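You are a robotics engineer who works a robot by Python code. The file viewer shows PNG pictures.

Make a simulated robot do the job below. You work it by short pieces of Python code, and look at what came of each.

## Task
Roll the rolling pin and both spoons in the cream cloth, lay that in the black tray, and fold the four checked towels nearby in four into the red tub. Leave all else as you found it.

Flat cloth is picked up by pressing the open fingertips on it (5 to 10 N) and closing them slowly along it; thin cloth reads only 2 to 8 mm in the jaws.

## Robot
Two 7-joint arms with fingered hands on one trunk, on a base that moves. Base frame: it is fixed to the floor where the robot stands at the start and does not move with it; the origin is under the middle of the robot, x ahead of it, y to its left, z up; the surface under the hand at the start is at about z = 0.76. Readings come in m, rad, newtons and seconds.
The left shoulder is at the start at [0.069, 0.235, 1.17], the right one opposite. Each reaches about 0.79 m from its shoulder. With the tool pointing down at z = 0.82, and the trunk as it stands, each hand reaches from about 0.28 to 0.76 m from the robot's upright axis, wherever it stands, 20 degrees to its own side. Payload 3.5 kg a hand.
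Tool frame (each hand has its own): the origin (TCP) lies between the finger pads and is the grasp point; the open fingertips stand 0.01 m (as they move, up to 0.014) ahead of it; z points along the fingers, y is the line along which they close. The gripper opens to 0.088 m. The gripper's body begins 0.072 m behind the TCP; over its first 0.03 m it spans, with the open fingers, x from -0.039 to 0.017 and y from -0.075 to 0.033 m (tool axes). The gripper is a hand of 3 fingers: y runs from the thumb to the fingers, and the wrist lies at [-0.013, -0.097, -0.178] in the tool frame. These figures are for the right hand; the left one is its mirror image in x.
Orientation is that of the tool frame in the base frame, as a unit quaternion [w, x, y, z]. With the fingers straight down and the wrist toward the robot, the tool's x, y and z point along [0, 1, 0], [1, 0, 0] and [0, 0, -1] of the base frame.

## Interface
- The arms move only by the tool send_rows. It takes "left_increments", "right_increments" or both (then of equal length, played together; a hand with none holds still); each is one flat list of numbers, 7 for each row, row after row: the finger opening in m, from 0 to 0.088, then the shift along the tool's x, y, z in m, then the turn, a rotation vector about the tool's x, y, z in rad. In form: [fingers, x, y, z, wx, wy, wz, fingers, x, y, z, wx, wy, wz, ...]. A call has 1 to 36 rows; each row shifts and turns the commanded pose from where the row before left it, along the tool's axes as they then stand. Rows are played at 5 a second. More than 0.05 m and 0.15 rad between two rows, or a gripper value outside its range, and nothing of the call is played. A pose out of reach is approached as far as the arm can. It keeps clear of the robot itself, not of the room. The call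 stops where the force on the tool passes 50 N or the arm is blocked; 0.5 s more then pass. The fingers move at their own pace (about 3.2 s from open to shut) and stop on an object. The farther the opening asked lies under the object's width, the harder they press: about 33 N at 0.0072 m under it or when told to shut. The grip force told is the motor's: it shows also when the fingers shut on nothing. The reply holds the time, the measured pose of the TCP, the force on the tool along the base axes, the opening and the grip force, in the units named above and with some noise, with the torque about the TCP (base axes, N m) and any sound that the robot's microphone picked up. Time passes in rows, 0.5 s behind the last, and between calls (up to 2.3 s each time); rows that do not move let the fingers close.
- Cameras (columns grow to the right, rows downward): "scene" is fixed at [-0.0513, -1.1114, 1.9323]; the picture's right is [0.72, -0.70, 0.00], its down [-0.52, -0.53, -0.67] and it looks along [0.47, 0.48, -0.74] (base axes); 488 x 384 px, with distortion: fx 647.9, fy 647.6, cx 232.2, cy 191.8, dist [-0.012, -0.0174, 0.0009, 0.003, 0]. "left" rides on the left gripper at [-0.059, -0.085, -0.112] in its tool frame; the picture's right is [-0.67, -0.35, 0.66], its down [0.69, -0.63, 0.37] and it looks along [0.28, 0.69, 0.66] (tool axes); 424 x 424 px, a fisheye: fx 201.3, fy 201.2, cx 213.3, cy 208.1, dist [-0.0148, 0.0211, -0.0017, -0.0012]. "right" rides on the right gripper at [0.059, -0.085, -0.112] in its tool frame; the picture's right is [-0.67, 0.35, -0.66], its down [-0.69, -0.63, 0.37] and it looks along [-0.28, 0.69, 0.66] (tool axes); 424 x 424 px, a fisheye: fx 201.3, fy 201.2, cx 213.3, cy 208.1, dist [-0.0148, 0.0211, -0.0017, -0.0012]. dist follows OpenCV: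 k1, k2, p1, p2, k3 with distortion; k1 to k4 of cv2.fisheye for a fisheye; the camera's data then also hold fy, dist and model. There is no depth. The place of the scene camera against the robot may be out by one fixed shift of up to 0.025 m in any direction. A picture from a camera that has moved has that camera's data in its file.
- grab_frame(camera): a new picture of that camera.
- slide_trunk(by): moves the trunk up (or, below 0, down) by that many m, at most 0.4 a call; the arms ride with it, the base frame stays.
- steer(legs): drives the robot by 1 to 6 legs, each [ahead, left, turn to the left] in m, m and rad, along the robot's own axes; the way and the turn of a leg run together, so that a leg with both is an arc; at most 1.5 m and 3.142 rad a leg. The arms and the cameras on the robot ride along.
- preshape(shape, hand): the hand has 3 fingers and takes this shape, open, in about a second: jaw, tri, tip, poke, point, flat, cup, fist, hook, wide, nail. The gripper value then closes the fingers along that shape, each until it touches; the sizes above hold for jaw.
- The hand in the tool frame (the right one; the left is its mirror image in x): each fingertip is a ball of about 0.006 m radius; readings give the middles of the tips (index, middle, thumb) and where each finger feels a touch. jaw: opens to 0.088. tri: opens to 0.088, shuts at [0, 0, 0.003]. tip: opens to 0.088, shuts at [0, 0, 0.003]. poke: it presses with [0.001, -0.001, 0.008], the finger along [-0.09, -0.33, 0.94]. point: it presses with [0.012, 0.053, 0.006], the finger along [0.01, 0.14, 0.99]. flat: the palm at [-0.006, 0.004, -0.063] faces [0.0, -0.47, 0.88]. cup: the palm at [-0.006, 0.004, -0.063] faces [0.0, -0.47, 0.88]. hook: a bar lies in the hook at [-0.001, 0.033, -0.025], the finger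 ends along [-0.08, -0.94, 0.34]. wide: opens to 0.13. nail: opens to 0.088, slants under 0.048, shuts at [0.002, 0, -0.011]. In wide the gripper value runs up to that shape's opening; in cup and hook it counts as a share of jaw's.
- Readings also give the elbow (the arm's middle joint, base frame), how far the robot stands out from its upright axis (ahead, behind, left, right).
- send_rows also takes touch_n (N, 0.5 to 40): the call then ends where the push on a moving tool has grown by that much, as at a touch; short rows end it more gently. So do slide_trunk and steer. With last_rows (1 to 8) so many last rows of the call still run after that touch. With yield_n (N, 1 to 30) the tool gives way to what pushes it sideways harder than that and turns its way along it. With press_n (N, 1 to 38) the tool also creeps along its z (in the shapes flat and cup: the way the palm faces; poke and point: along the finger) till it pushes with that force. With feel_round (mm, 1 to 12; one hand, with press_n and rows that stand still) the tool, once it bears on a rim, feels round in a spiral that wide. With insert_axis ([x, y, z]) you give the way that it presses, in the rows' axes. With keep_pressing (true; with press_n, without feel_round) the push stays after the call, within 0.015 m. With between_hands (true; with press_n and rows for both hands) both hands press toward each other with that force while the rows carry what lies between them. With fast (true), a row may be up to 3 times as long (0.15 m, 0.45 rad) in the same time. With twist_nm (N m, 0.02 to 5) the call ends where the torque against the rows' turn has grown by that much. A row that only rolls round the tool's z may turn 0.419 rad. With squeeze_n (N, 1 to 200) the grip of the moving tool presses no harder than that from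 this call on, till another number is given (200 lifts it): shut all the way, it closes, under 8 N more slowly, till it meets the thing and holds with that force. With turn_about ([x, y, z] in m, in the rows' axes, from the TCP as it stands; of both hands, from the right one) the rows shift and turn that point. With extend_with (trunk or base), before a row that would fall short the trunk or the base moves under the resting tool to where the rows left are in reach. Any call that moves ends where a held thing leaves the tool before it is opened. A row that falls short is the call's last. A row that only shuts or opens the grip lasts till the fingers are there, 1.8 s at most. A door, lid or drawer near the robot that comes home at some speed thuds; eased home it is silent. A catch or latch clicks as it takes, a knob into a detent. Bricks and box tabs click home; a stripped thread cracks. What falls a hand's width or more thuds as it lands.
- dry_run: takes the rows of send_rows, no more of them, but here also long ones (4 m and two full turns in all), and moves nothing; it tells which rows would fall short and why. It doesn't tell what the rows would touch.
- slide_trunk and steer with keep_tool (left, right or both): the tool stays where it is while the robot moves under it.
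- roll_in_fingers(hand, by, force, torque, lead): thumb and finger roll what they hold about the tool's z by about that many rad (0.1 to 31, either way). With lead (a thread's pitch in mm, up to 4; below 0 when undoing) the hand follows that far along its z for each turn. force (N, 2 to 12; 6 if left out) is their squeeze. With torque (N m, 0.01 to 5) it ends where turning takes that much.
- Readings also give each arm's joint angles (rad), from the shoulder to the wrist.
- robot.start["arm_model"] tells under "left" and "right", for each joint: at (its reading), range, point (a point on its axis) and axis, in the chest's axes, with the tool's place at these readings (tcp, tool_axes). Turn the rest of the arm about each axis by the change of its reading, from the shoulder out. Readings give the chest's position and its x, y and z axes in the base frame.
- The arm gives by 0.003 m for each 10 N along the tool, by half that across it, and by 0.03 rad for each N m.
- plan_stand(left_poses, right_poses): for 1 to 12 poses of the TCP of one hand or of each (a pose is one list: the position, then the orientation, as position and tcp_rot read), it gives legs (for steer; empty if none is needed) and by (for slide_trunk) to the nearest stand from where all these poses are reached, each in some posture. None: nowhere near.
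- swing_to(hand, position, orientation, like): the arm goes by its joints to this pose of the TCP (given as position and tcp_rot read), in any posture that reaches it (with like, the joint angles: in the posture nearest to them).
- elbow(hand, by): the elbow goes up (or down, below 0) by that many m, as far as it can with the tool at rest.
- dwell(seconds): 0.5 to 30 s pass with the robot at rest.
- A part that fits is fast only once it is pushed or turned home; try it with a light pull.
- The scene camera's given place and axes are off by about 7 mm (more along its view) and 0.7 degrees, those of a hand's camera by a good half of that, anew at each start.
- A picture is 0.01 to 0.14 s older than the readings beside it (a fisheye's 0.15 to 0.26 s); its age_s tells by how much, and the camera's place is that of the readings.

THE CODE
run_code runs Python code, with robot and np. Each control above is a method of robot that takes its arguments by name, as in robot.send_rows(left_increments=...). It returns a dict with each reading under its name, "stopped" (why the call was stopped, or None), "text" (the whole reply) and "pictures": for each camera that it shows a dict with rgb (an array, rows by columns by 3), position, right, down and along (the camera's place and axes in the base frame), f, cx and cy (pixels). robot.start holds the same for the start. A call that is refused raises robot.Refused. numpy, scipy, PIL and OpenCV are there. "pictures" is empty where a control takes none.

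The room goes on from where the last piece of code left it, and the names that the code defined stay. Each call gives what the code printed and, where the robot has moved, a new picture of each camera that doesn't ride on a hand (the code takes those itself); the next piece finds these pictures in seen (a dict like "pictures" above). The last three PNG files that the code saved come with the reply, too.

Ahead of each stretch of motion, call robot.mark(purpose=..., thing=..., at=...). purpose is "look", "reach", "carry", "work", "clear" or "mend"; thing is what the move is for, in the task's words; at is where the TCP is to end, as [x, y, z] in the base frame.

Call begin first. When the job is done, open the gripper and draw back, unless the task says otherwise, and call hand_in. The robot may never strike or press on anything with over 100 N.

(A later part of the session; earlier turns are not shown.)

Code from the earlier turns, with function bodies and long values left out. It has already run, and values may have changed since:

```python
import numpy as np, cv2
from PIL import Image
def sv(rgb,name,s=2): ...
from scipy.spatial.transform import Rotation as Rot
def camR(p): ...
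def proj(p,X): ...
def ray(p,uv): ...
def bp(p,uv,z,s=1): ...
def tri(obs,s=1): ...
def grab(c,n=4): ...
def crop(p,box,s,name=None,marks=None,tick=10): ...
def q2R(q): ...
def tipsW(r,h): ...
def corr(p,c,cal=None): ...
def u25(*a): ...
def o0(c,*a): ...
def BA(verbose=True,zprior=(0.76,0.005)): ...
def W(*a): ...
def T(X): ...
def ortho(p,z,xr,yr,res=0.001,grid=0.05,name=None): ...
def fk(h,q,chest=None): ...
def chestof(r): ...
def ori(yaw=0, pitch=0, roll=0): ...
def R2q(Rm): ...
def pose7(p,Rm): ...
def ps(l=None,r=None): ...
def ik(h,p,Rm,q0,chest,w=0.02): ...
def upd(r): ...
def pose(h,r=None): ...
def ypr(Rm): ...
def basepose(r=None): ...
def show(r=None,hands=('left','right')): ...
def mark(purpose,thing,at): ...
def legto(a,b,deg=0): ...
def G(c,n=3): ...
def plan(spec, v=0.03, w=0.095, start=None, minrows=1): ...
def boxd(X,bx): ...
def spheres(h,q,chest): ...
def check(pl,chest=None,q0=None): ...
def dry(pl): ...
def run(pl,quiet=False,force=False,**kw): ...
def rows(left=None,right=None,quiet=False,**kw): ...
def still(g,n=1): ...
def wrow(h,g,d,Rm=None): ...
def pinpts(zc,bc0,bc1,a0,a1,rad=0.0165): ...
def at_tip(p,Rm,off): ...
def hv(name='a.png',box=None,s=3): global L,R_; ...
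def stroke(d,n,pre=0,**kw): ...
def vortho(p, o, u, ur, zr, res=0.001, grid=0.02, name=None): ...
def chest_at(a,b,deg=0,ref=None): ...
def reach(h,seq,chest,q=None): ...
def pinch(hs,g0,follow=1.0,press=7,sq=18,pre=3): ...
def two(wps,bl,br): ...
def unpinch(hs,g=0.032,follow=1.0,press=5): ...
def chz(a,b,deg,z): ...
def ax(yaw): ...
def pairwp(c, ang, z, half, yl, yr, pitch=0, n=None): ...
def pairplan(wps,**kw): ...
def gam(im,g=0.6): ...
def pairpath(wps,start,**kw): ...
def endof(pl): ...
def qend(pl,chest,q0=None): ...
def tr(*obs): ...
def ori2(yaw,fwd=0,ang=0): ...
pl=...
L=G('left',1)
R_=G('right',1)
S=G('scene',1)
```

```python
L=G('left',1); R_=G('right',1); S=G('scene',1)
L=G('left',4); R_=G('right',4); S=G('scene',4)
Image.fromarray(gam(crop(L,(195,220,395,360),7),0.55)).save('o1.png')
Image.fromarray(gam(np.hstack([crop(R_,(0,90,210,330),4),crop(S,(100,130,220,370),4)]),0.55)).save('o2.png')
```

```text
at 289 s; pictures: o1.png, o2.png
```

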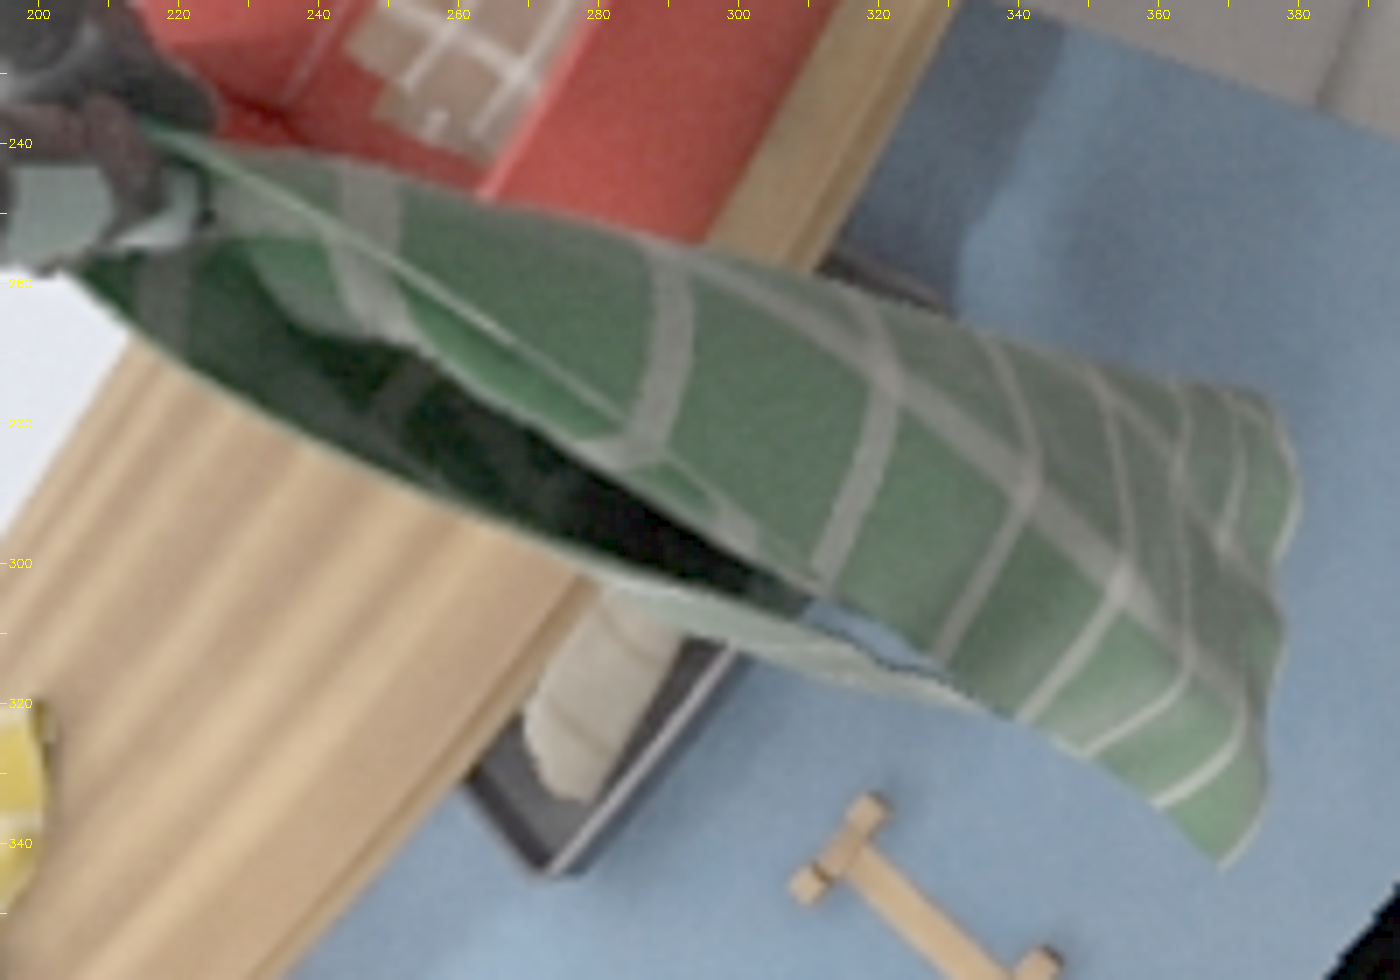

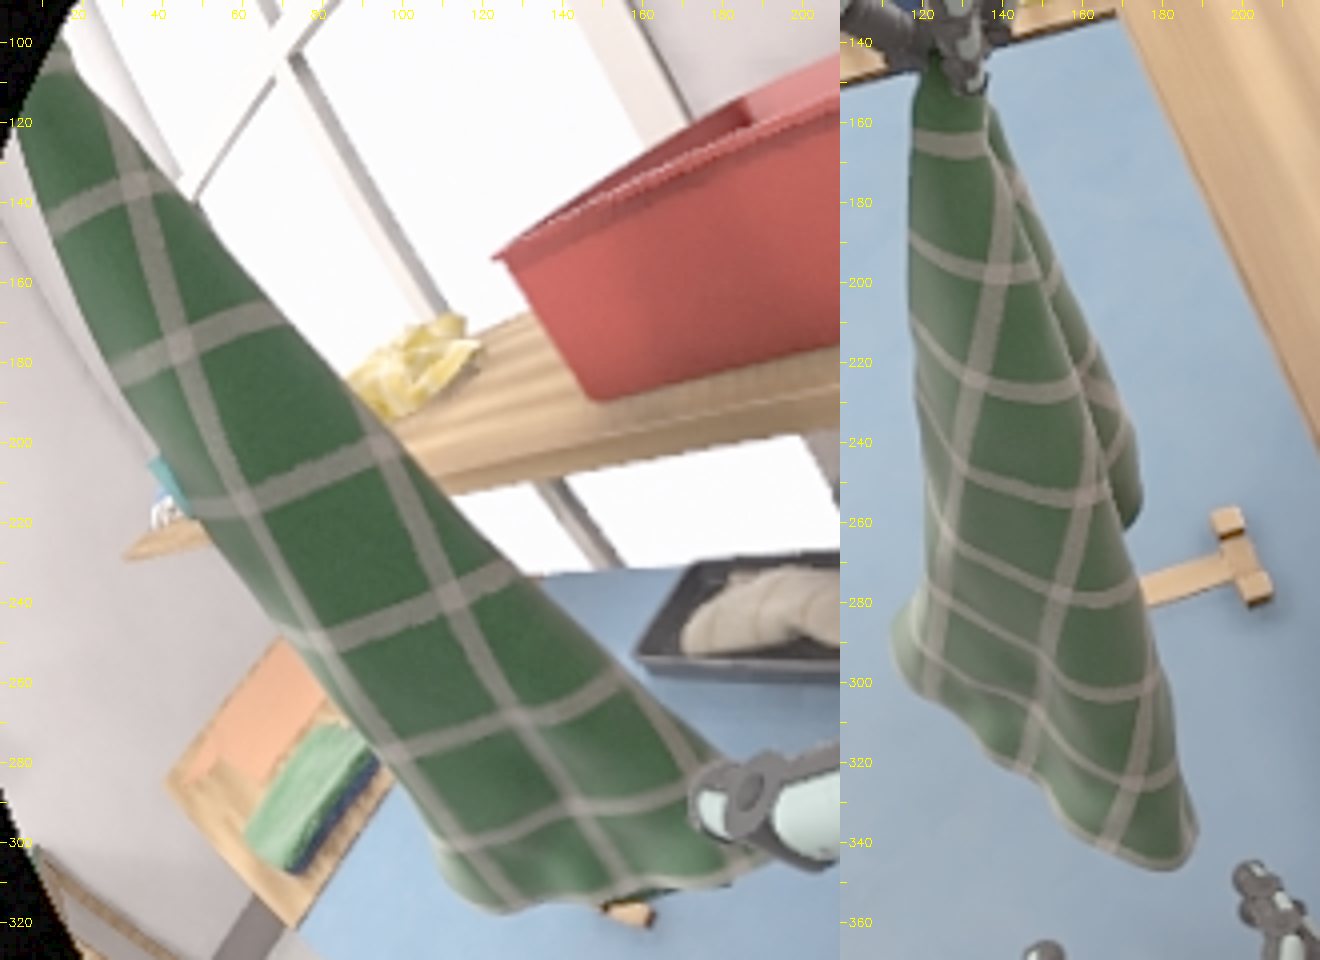

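```python
L=G('left',1); R_=G('right',1); S=G('scene',1)
for a,b,c in [((322,273),(45,177),(136,196)),((341,289),(60,214),(131,222)),((355,302),(79,248),(127,245))]:
    tr((L,a),(R_,b),(S,c))
tr((R_,(112,239)),(S,(162,253))); tr((R_,(128,269)),(S,(157,278))); tr((R_,(143,291)),(S,(152,297)));tr((R_,(172,276)),(S,(177,302)))
Image.fromarray(gam(np.hstack([crop(L,(280,240,395,360),8),crop(S,(100,230,200,350),8)]),0.55)).save('o1.png')
```

```text
[ 0.4691 -0.4475  1.2408] [array([-13.5,   7.8]), array([-3.9, -5.8]), array([-0.7, 14.9])]
[ 0.4576 -0.4457  1.193 ] [array([-8.3,  6.1]), array([-3.9, -5.3]), array([ 0. , 11.8])]
[ 0.4478 -0.4421  1.1436] [array([-5.2,  4.4]), array([-4.1, -4.1]), array([0.9, 9.5])]
[ 0.501  -0.4245  1.1003] [array([ 0.4, -0.2]), array([-0.4, -0. ])]
[ 0.4848 -0.4317  1.0499] [array([ 0.9, -0.7]), array([-1.1, -0.1])]
[ 0.4724 -0.4349  1.0049] [array([ 0.3, -0.2]), array([-0.3,  0. ])]
[ 0.5152 -0.4559  0.9906] [array([-3.9,  1.1]), array([3.6, 2.2])]
at 289 s; pictures: o1.png
```

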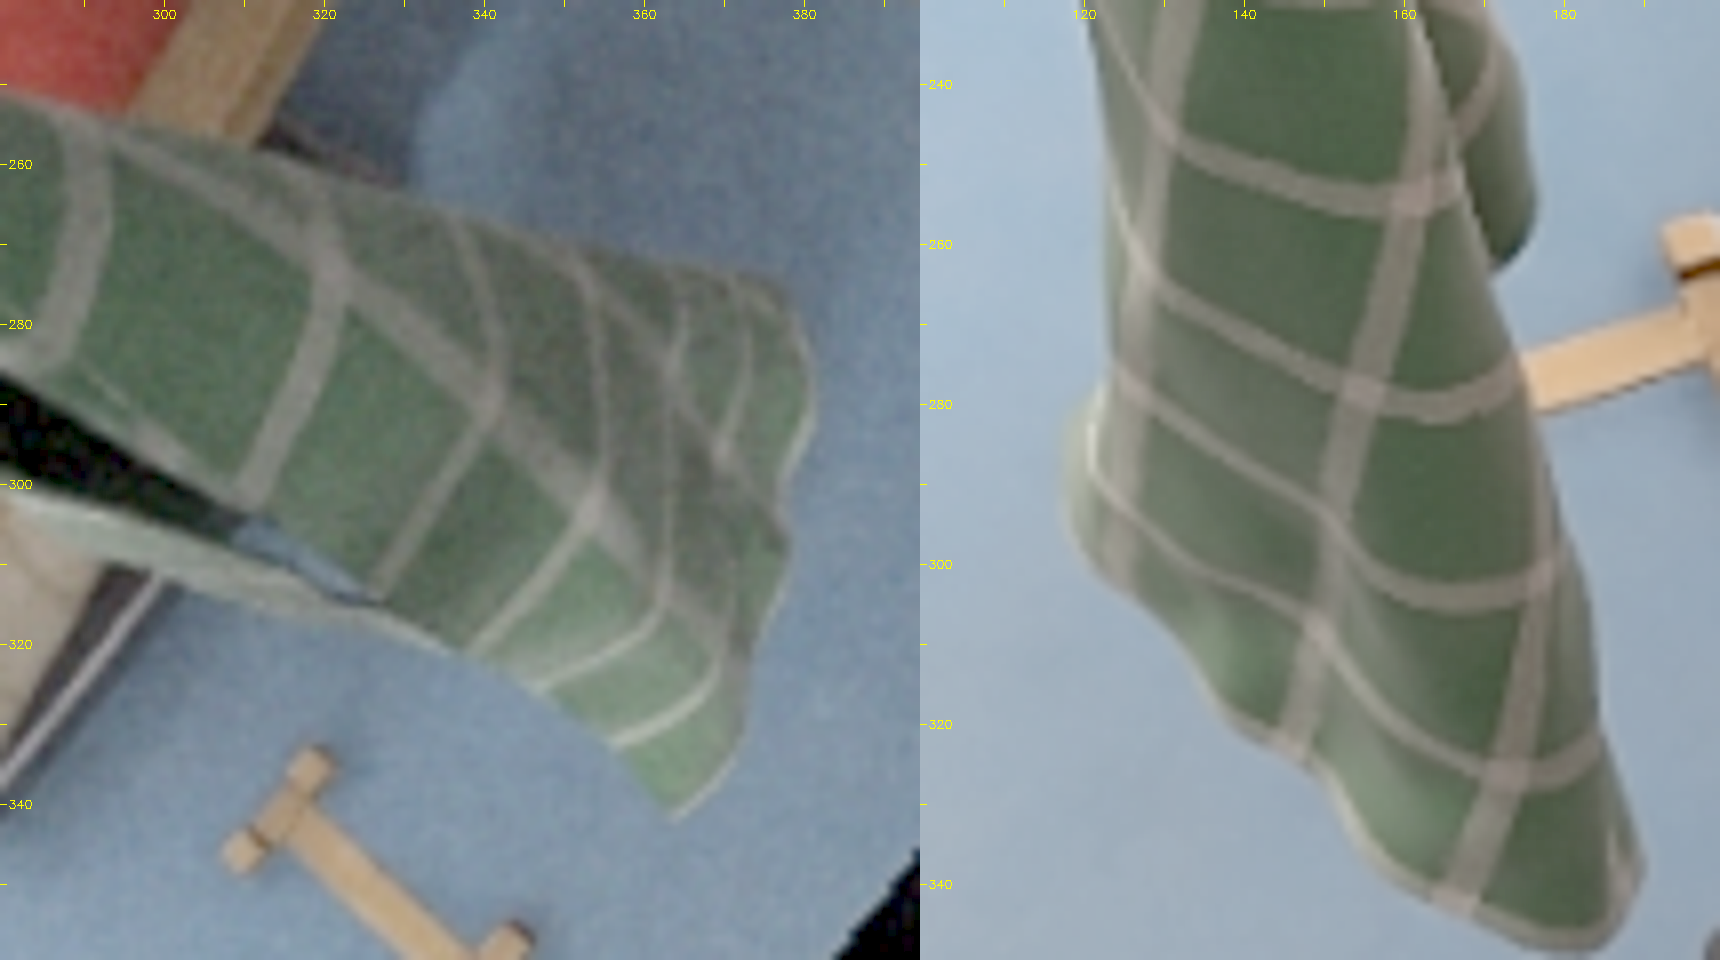

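```python
for a,c in [((322,273),(131,222)),((341,289),(130,246)),((354,302),(127,264)),((363,315),(125,279)),((370,322),(125,294)),((372,328),(124,302)),((377,305),(146,323)),((379,292),(167,343))]:
    X=tr((L,a),(S,c)); print('   R',np.round(proj(R_,W(X)),1))
d=np.array(ray(L,(364,342.5))).ravel(); o=np.array(L['position'])
for s in np.arange(0.42,0.56,0.02):
    X=o+d*s; print(np.round(T(X),3),np.round(proj(R_,X),1),np.round(proj(S,X),1))
```

```text
[ 0.4595 -0.4627  1.2393] [array([0.9, 0. ]), array([ 0.4, -0.5])]
   R [ 37.7 173.4]
[ 0.4537 -0.458   1.1846] [array([2. , 0.2]), array([ 1.2, -1.4])]
   R [ 60.4 215.2]
[ 0.4456 -0.451   1.1362] [array([2.2, 0.4]), array([ 1.6, -1.5])]
   R [ 79.8 249.5]
[ 0.4384 -0.4385  1.0826] [array([1.5, 0.4]), array([ 1.4, -1.1])]
   R [100.2 279.2]
[ 0.4335 -0.4309  1.0313] [array([1.2, 0.4]), array([ 1.2, -0.8])]
   R [119.3 300.8]
[ 0.4303 -0.4207  0.9948] [array([1.4, 0.5]), array([ 1.6, -1. ])]
   R [129.8 312.2]
[ 0.4547 -0.461   0.9763] [array([1.1, 0.3]), array([ 1.3, -0.8])]
   R [158.7 311.3]
[ 0.4793 -0.4861  0.9352] [array([0.5, 0.2]), array([ 0.7, -0.4])]
   R [189.  312.8]
[ 0.423 -0.394  1.022] [108.8 303.7] [115.2 280.6]
[ 0.427 -0.39   1.002] [116.5 307.2] [118.6 284.7]
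[ 0.431 -0.387  0.983] [123.7 310.4] [121.8 288.8]
[ 0.434 -0.383  0.964] [130.4 313.2] [124.9 292.7]
[ 0.438 -0.38   0.945] [136.7 315.8] [127.9 296.5]
[ 0.442 -0.376  0.925] [142.6 318.1] [130.8 300.1]
[ 0.446 -0.373  0.906] [148.1 320.1] [133.7 303.7]
[ 0.45  -0.369  0.887] [153.2 322. ] [136.4 307.2]
at 289 s; pictures: none, as the robot has not moved
```

```python
mark('work','green checked towel',(0.47,-0.40,1.02))
pl=plan({'left':[((0.455,-0.49,1.33),ori2(-12,14),0,4),((0.405,-0.585,1.235),ori2(0,8),0,5),((0.415,-0.545,1.14),ori2(0,8),0,5),((0.465,-0.40,1.02),ori2(0,8),0,8)],
         'right':[((0.45,-0.71,1.10),ori(10,0,55),0.05),((0.43,-0.78,1.04),ori(25,0,35),0.04),((0.41,-0.77,0.98),ori(35,0,18),0.032),((0.39,-0.66,0.90),ori(45,0,0),0.032)]},v=0.03)
check(pl); r=run(pl)
L=G('left',1); R_=G('right',1); S=G('scene',1)
Image.fromarray(gam(np.hstack([L['rgb'],R_['rgb']]),0.7)).resize((1484,742),Image.BICUBIC).save('o1.png')
Image.fromarray(gam(crop(S,(40,190,260,384),4.5),0.7)).save('o2.png')
```

```text
left rows 22 ikerr 0.0000 q [ 1.23  0.81 -1.86  2.16  0.7  -1.62  2.53] {}
right rows 22 ikerr 0.0000 q [ 0.01  0.61 -0.69  1.92  0.76 -1.02  0.24] {}
t=294.5 stopped: None base [ 0.083 -0.523  0.036] chest [ 0.052 -0.527  1.375] trunk [-0.45, 0.005]
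  left [ 0.4648 -0.4004  1.0198] ypr [ 0.2  7.9 -0.2] gap 0.0 gF 19.9 F [-1.3  0.9  0.4] elb [ 0.361 -0.136  1.323] q [ 1.19  0.83 -1.81  2.17  0.7  -1.64  2.5 ]
  right [ 0.3888 -0.6596  0.9001] ypr [45.  -0.3  0.2] gap 0.0335 gF 0.1 F [ 2.6  1.6 -0.1] elb [ 0.147 -0.951  1.142] q [ 0.12  0.73 -0.86  1.94  0.69 -0.94  0.44]
  > left joints allow a turn about the tool's z of: [5.061, -1.222]
  > right joints allow a turn about the tool's z of: [1.222, -5.411]
at 295 s; pictures: scene, o1.png, o2.png
```

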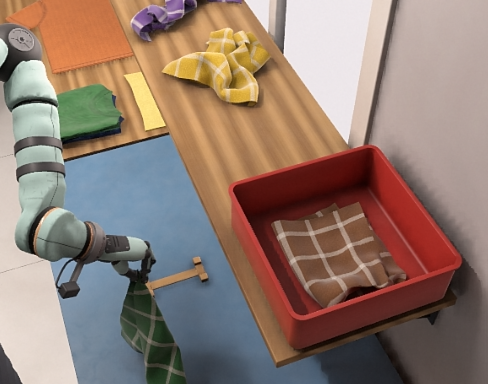

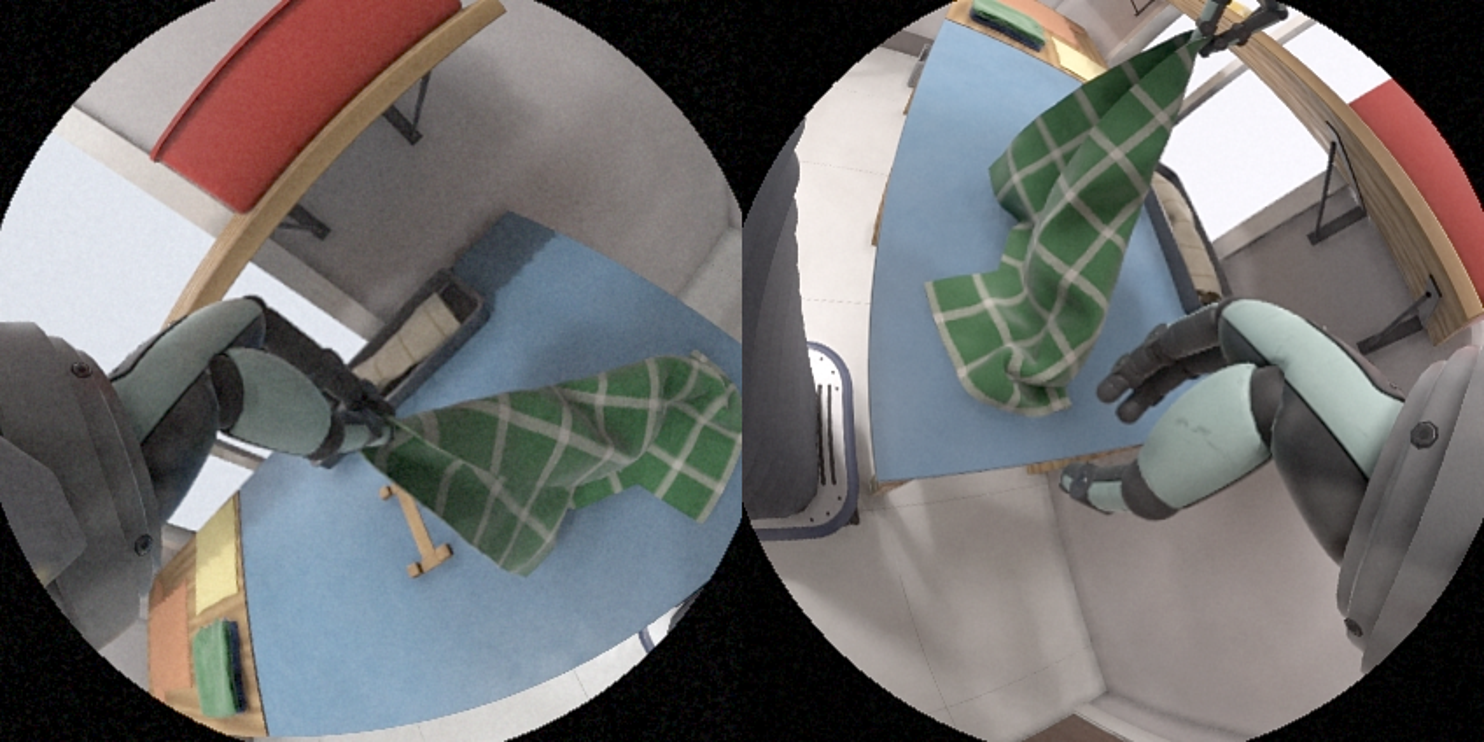

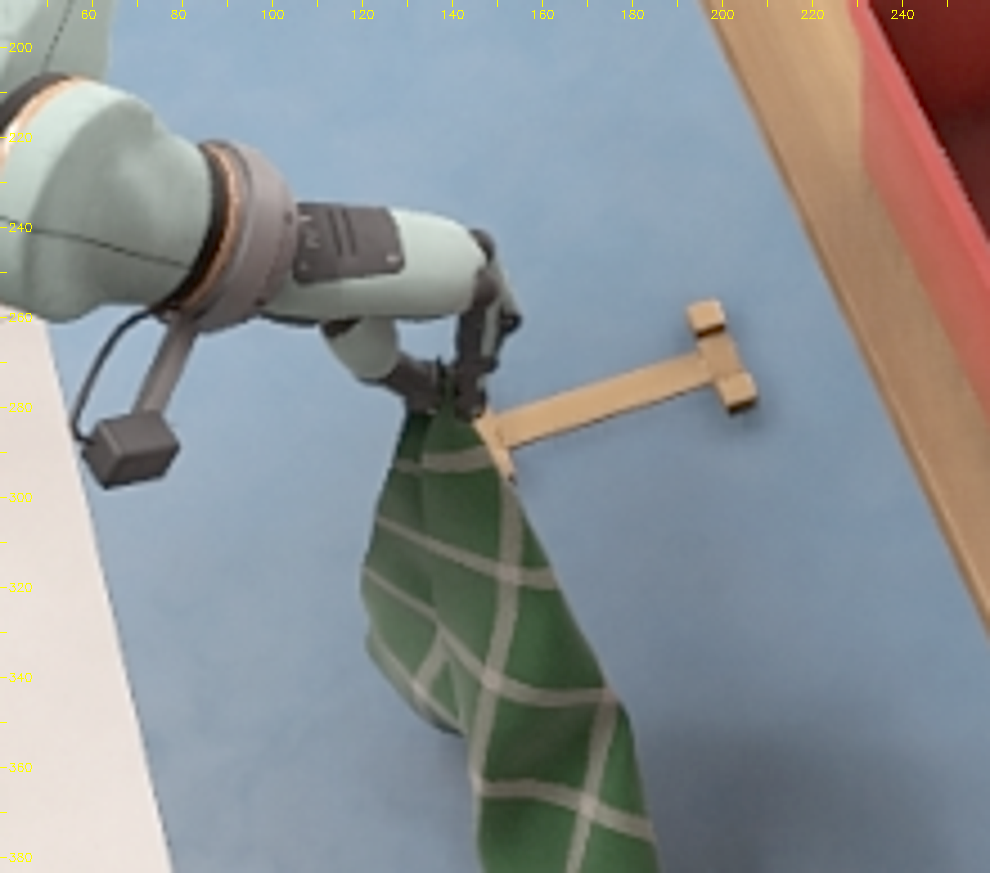

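```python
L=G('left',3); R_=G('right',3)
a=ortho(L,0.762,(0.30,0.56),(-0.62,-0.36),0.0004,0.02); b=ortho(R_,0.762,(0.30,0.56),(-0.62,-0.36),0.0004,0.02)
Image.fromarray(gam(np.hstack([a,b]),0.7)).save('o2.png')
D=tr((L,(701/1.75,521/1.75)),(R_,((925-742)/1.75,280/1.75)))
B=tr((L,(525/1.75,576/1.75)),(R_,((990-742)/1.75,170/1.75)))
print(np.linalg.norm(B-pose('left')[0]))
```

```text
[ 0.3551 -0.5064  0.7689] [array([0.4, 1.3]), array([1.3, 0.5])]
[ 0.4156 -0.3471  0.7764] [array([-0. ,  0.1]), array([-0. ,  0.1])]
0.2540220996100201
at 295 s; pictures: o2.png
```

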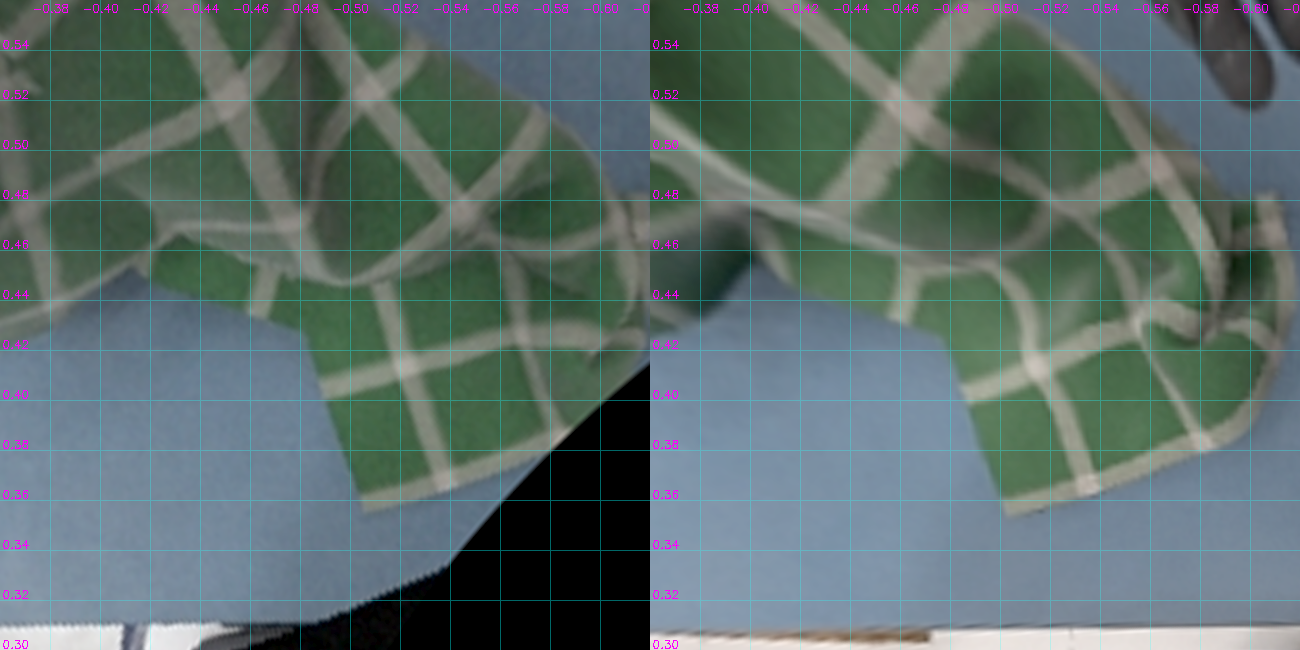

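```python
Pd=np.array([0.389,-0.509,0.7705]); yd=20
mark('reach','green checked towel',Pd)
pl=plan({'right':[((0.378,-0.535,0.815),ori(26),0.032),((Pd[0],Pd[1],0.787),ori(yd),0.032,3),(Pd,ori(yd),0.032,3)]},v=0.028)
check(pl); r=run(pl)
r=rows(right=still(0.032,3),press_n=9)
R_=G('right',2); L=G('left',2)
Image.fromarray(gam(np.hstack([crop(L,(300,190,424,330),5),crop(R_,(140,170,264,310),5)]),0.7)).save('o1.png')
```

```text
right rows 12 ikerr 0.0000 q [ 0.06 -0.01 -0.82  1.16 -0.22 -0.78  0.96] {'table': (0.033, 'finger', 12)}
t=297.8 stopped: None base [ 0.083 -0.523  0.036] chest [ 0.052 -0.526  1.375] trunk [-0.45, 0.005]
  right [ 0.3901 -0.5078  0.7718] ypr [20.1  0.4  0.1] gap 0.0338 gF 0.0 F [1.6 1.3 3.3] elb [ 0.12  -0.738  1.077] q [ 0.03 -0.03 -0.78  1.18 -0.24 -0.76  0.91]
  > right joints allow a turn about the tool's z of: [0.175, -0.873]
t=298.9 stopped: None base [ 0.083 -0.523  0.036] chest [ 0.051 -0.526  1.375] trunk [-0.45, 0.005]
  right [ 0.3901 -0.5074  0.7722] ypr [20.1  0.4  0.1] gap 0.0297 gF 0.0 F [ 0.  -0.1  9.2] elb [ 0.12  -0.737  1.077] q [ 0.03 -0.03 -0.78  1.18 -0.24 -0.76  0.91]
  > left_mean force: [-0.64, 1.26, 0.04]
  > right_mean force: [0.9, 0.07, 9.32]
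  > right joints allow a turn about the tool's z of: [0.0, -0.873]
at 299 s; pictures: scene, o1.png
```

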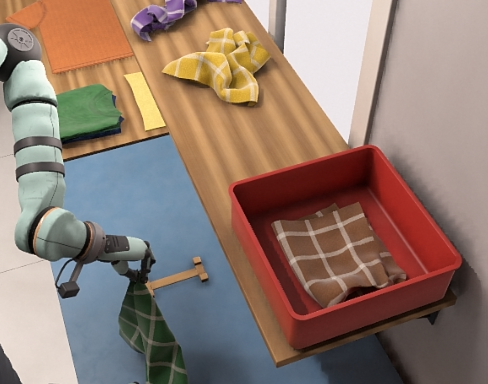

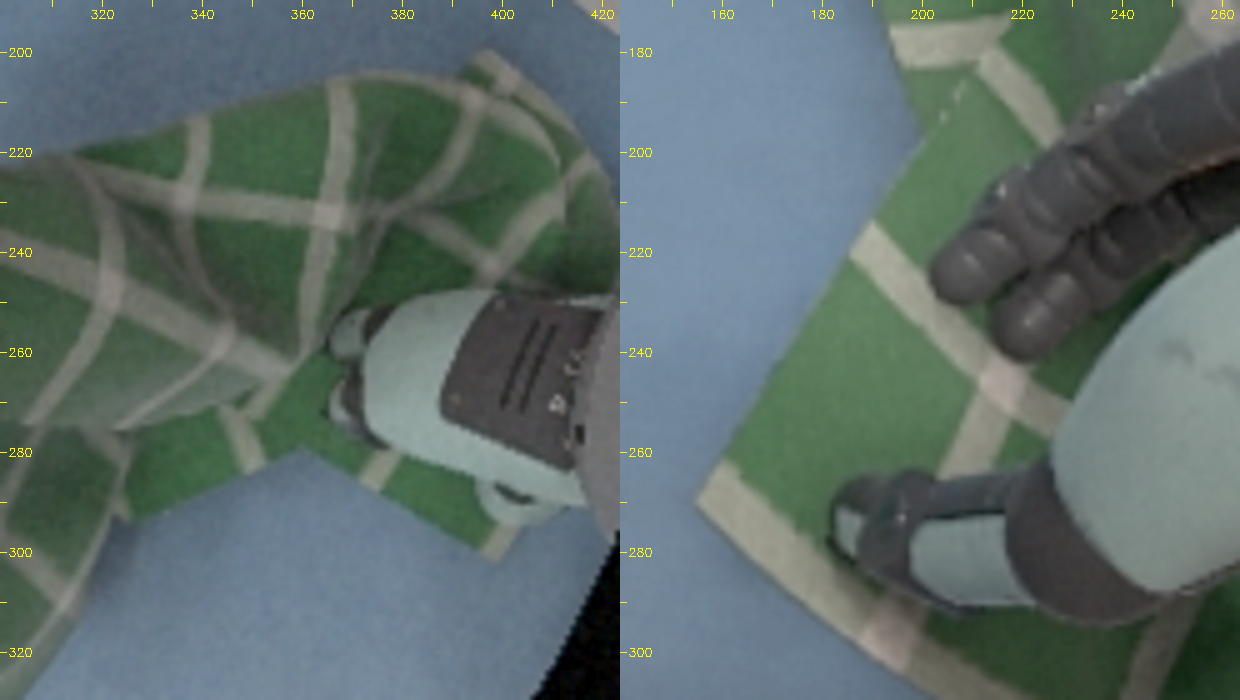

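```python
mark('work','green checked towel',Pd)
r=pinch(['right'],0.032,follow=0.3,press=13,sq=18,pre=1)
R_=G('right',2); L=G('left',2)
Image.fromarray(gam(np.hstack([crop(L,(300,190,424,330),5),crop(R_,(140,170,264,310),5)]),0.7)).save('o1.png')
```

```text
t=301.7 stopped: None base [ 0.083 -0.523  0.036] chest [ 0.051 -0.527  1.375] trunk [-0.45, 0.005]
  right [ 0.3941 -0.5059  0.7705] ypr [20.1  0.6  0.2] gap 0.0089 gF 18.4 F [ 1.5 -1.5 13.3] elb [ 0.125 -0.735  1.077] q [ 0.04 -0.04 -0.78  1.15 -0.25 -0.74  0.91]
  > left_mean force: [-0.77, 0.78, -0.02]
  > right_mean force: [0.05, -1.75, 14.29]
  > right joints allow a turn about the tool's z of: [0.175, -0.873]
at 302 s; pictures: scene, o1.png
```

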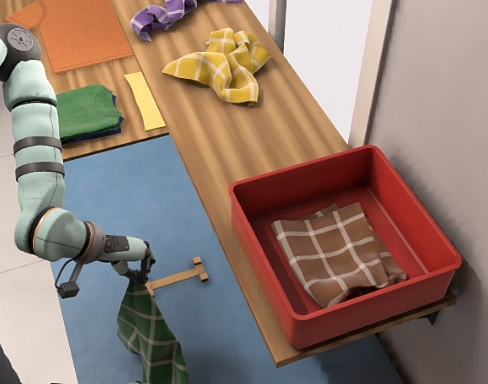

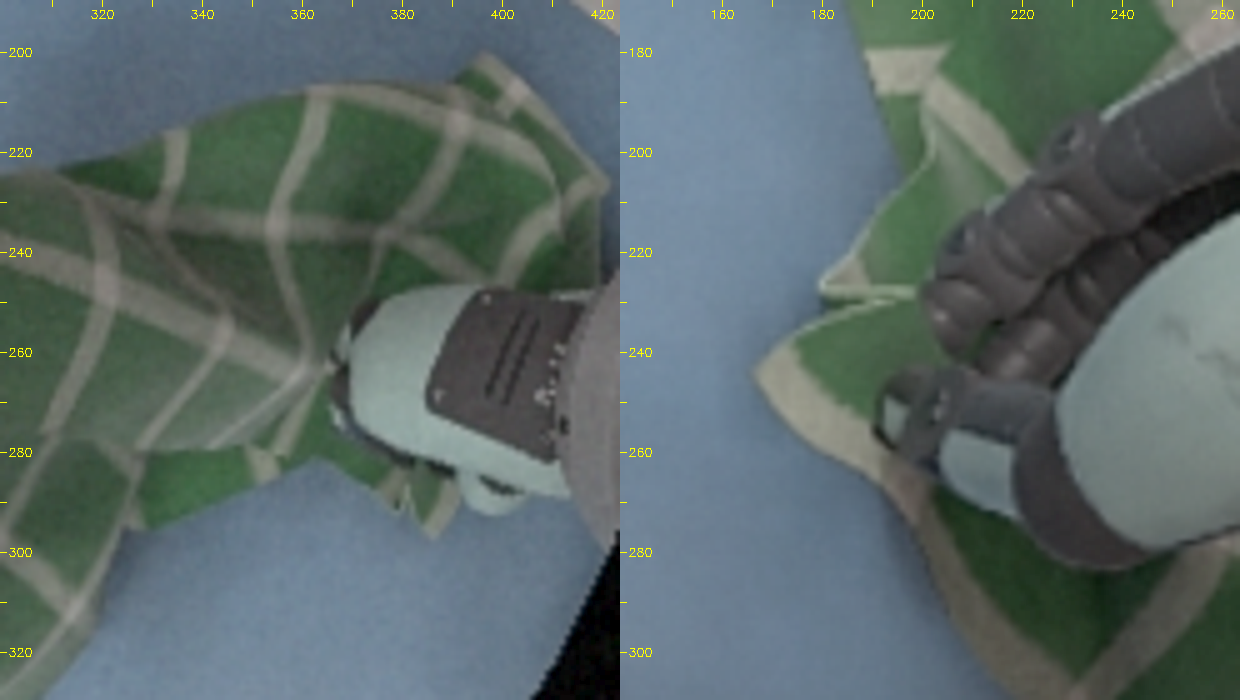

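```python
mark('carry','green checked towel',(0.39,-0.44,1.09))
pl=plan({'left':[((0.46,-0.39,1.025),ori(-2,7,-3),0,3),((0.44,-0.34,1.07),ori(-8,5,-15),0),((0.41,-0.28,1.10),ori(-15,0,-28),0,5)],
         'right':[((0.393,-0.51,0.81),ori(25),0,3),((0.39,-0.57,0.96),ori(60),0),((0.39,-0.598,1.10),ori(88),0,5)]},v=0.03)
check(pl); r=run(pl)
L=G('left',1); R_=G('right',1); S=G('scene',1)
Image.fromarray(gam(np.hstack([L['rgb'],R_['rgb']]),0.7)).resize((1484,742),Image.BICUBIC).save('o1.png')
Image.fromarray(gam(crop(S,(20,160,260,384),4),0.7)).save('o2.png')
```

```text
left rows 15 ikerr 0.0000 q [ 1.42  1.62 -2.1   2.27  0.21 -0.14  1.94] {}
right rows 15 ikerr 0.0000 q [ 0.64  0.82 -0.81  2.18  1.68 -1.42  0.08] {'table': (0.033, 'finger', 0)}
t=305.7 stopped: None base [ 0.083 -0.523  0.15 ] chest [ 0.052 -0.526  1.375] trunk [-0.45, 0.005]
  left [ 0.411  -0.2799  1.0996] ypr [-15.1   0.1 -27.7] gap 0.0 gF 19.5 F [ 0.1  0.4 -0.9] elb [ 0.2   -0.008  1.449] q [ 1.4   1.64 -2.08  2.28  0.25 -0.15  1.89]
  right [ 0.3921 -0.597   1.0962] ypr [87.8 -0.6  0.3] gap 0.0035 gF 18.6 F [1.  0.7 0.5] elb [ 0.278 -0.945  1.21 ] q [ 0.61  0.78 -0.78  2.18  1.67 -1.48  0.11]
  > left joints allow a turn about the tool's z of: [6.283, -2.618]
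  > right joints allow a turn about the tool's z of: [1.92, -4.363]
at 306 s; pictures: scene, o1.png, o2.png
```

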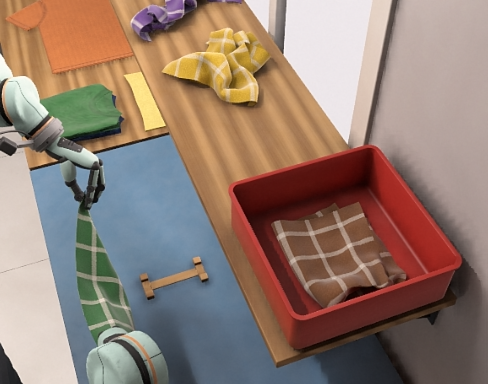

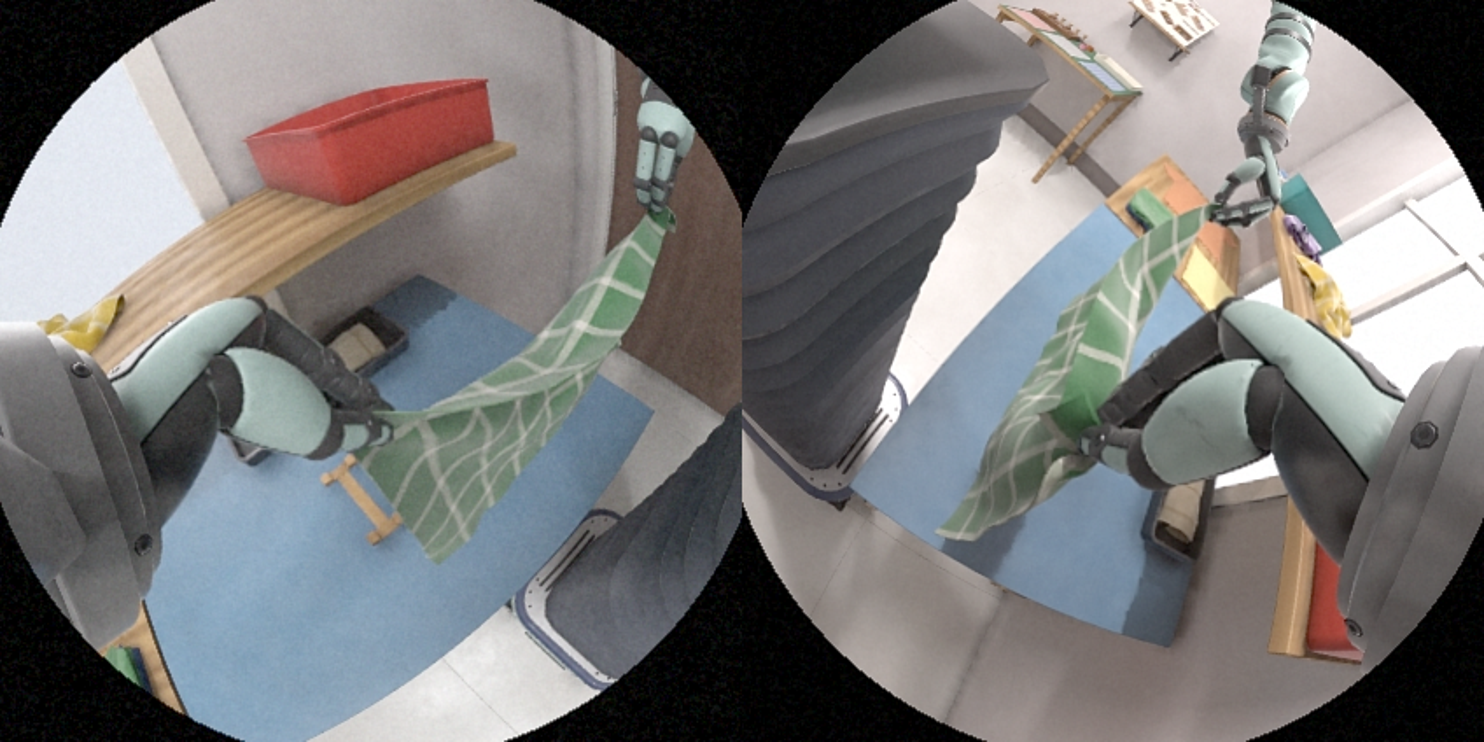

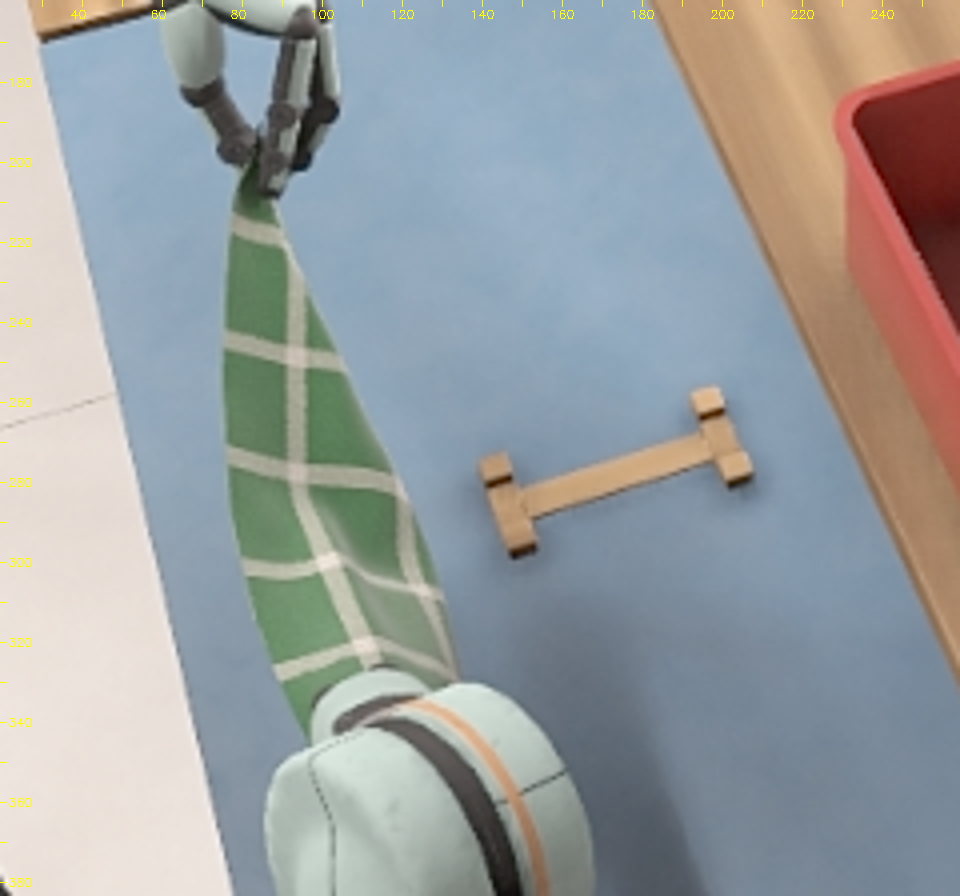

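```python
L=G('left',2); R_=G('right',2); S=G('scene',2)
Image.fromarray(gam(np.hstack([crop(L,(190,100,400,335),3.6),crop(R_,(90,100,300,335),3.6)]),0.65)).save('o1.png')
```

```text
at 307 s; pictures: o1.png
```

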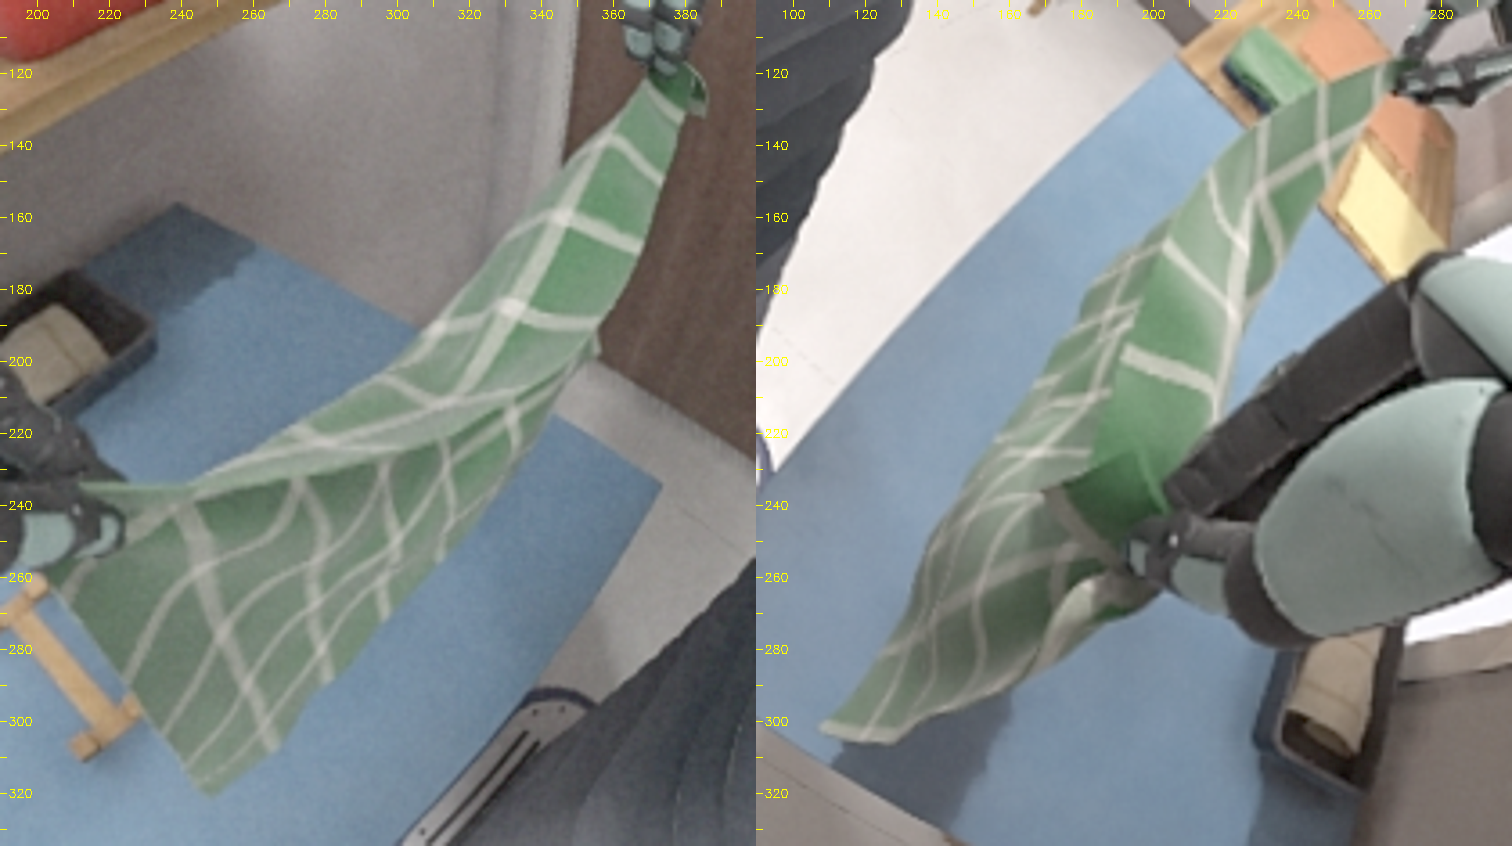

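```python
Cc=tr((L,(356,196)),(R_,(108,302)))
d=np.array(ray(L,(248,321))).ravel(); o=np.array(L['position'])
for s in np.arange(0.34,0.44,0.02):
    X=o+d*s; print(np.round(T(X),3),np.round(proj(R_,X),1), round(float(np.linalg.norm(T(X)-pose('left')[0])),3))
tr((L,(373,151)),(R_,(192,198))); tr((L,(367,168)),(R_,(204,168))); tr((L,(354,189)),(R_,(216,147)));
tr((L,(346,160)),(R_,(222,187))); tr((L,(332,186)),(R_,(224,168))); 
```

```text
[ 0.4022 -0.6459  0.8595] [array([0.8, 0.6]), array([1.3, 0.8])]
[ 0.385 -0.263  0.894] [200.1 160. ] 0.208
[ 0.389 -0.264  0.874] [196.5 164.9] 0.227
[ 0.393 -0.264  0.855] [193.  169.5] 0.246
[ 0.397 -0.264  0.835] [189.8 174. ] 0.266
[ 0.4   -0.264  0.815] [186.7 178.3] 0.285
[ 0.3748 -0.5374  1.0629] [array([0.4, 0.3]), array([0.7, 0.4])]
[ 0.3675 -0.4902  1.0632] [array([0.6, 0.4]), array([0.7, 0.5])]
[ 0.3645 -0.44    1.064 ] [array([1. , 0.8]), array([0.9, 0.6])]
[ 0.3995 -0.4882  1.0607] [array([0.4, 0.3]), array([0.5, 0.3])]
[ 0.3943 -0.4404  1.0497] [array([0.5, 0.5]), array([0.6, 0.3])]
at 307 s; pictures: none, as the robot has not moved
```

```python
def tilt(Rm,fwd): return Rot.from_euler('y',-fwd,degrees=True).as_matrix()@Rm
def duo(wps,bl,br,RL,RR,dl=0.0,dr=0.0):
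    return {'left':[((a+dl,bl,z),tilt(RL,t),0)+tuple(x) for a,z,t,*x in wps],'right':[((a+dr,br,z),tilt(RR,t),0)+tuple(x) for a,z,t,*x in wps]}
mark('work','green checked towel',(0.375,-0.465,0.78))
RL0=ori(-15,0,-28); RR0=ori(88)
pl=plan(duo([(0.365,1.05,0,4),(0.372,1.01,0,3),(0.45,0.945,10),(0.545,0.868,24,5)],-0.298,-0.628,RL0,RR0,dl=0.012,dr=-0.004),v=0.025)
check(pl); r=run(pl)
L=G('left',2); R_=G('right',2); S=G('scene',2)
a=ortho(L,0.762,(0.29,0.58),(-0.72,-0.24),0.0007,0.05); b=ortho(R_,0.762,(0.29,0.58),(-0.72,-0.24),0.0007,0.05); c=ortho(S,0.762,(0.29,0.58),(-0.72,-0.24),0.0007,0.05)
Image.fromarray(gam(np.vstack([np.hstack([a,b]),np.hstack([c,c*0])]),0.7)).save('o2.png')
Image.fromarray(gam(np.hstack([L['rgb'],R_['rgb']]),0.7)).resize((1484,742),Image.BICUBIC).save('o1.png')
```

```text
left rows 17 ikerr 0.0000 q [ 0.3   0.64 -0.74  1.09 -0.65  0.31  1.54] {}
right rows 17 ikerr 0.0000 q [ 0.43  0.43 -0.74  1.23  1.35 -0.78 -1.2 ] {}
t=311.1 stopped: None base [ 0.083 -0.523  0.15 ] chest [ 0.053 -0.526  1.376] trunk [-0.45, 0.005]
  left [ 0.5564 -0.2992  0.8676] ypr [-15.9  23.2 -21.7] gap 0.0 gF 20.5 F [-1.  -0.3 -0.3] elb [ 0.194 -0.133  1.136] q [ 0.27  0.61 -0.66  1.1  -0.81  0.34  1.63]
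  right [ 0.5405 -0.6277  0.8674] ypr [ 88.3   0.9 -24. ] gap 0.0035 gF 18.2 F [-0.8  1.3  1.6] elb [ 0.24  -0.861  1.128] q [ 0.41  0.42 -0.72  1.24  1.33 -0.79 -1.19]
  > left joints allow a turn about the tool's z of: [0.873, -2.967]
  > right joints allow a turn about the tool's z of: [1.047, -4.538]
at 311 s; pictures: scene, o2.png, o1.png
```

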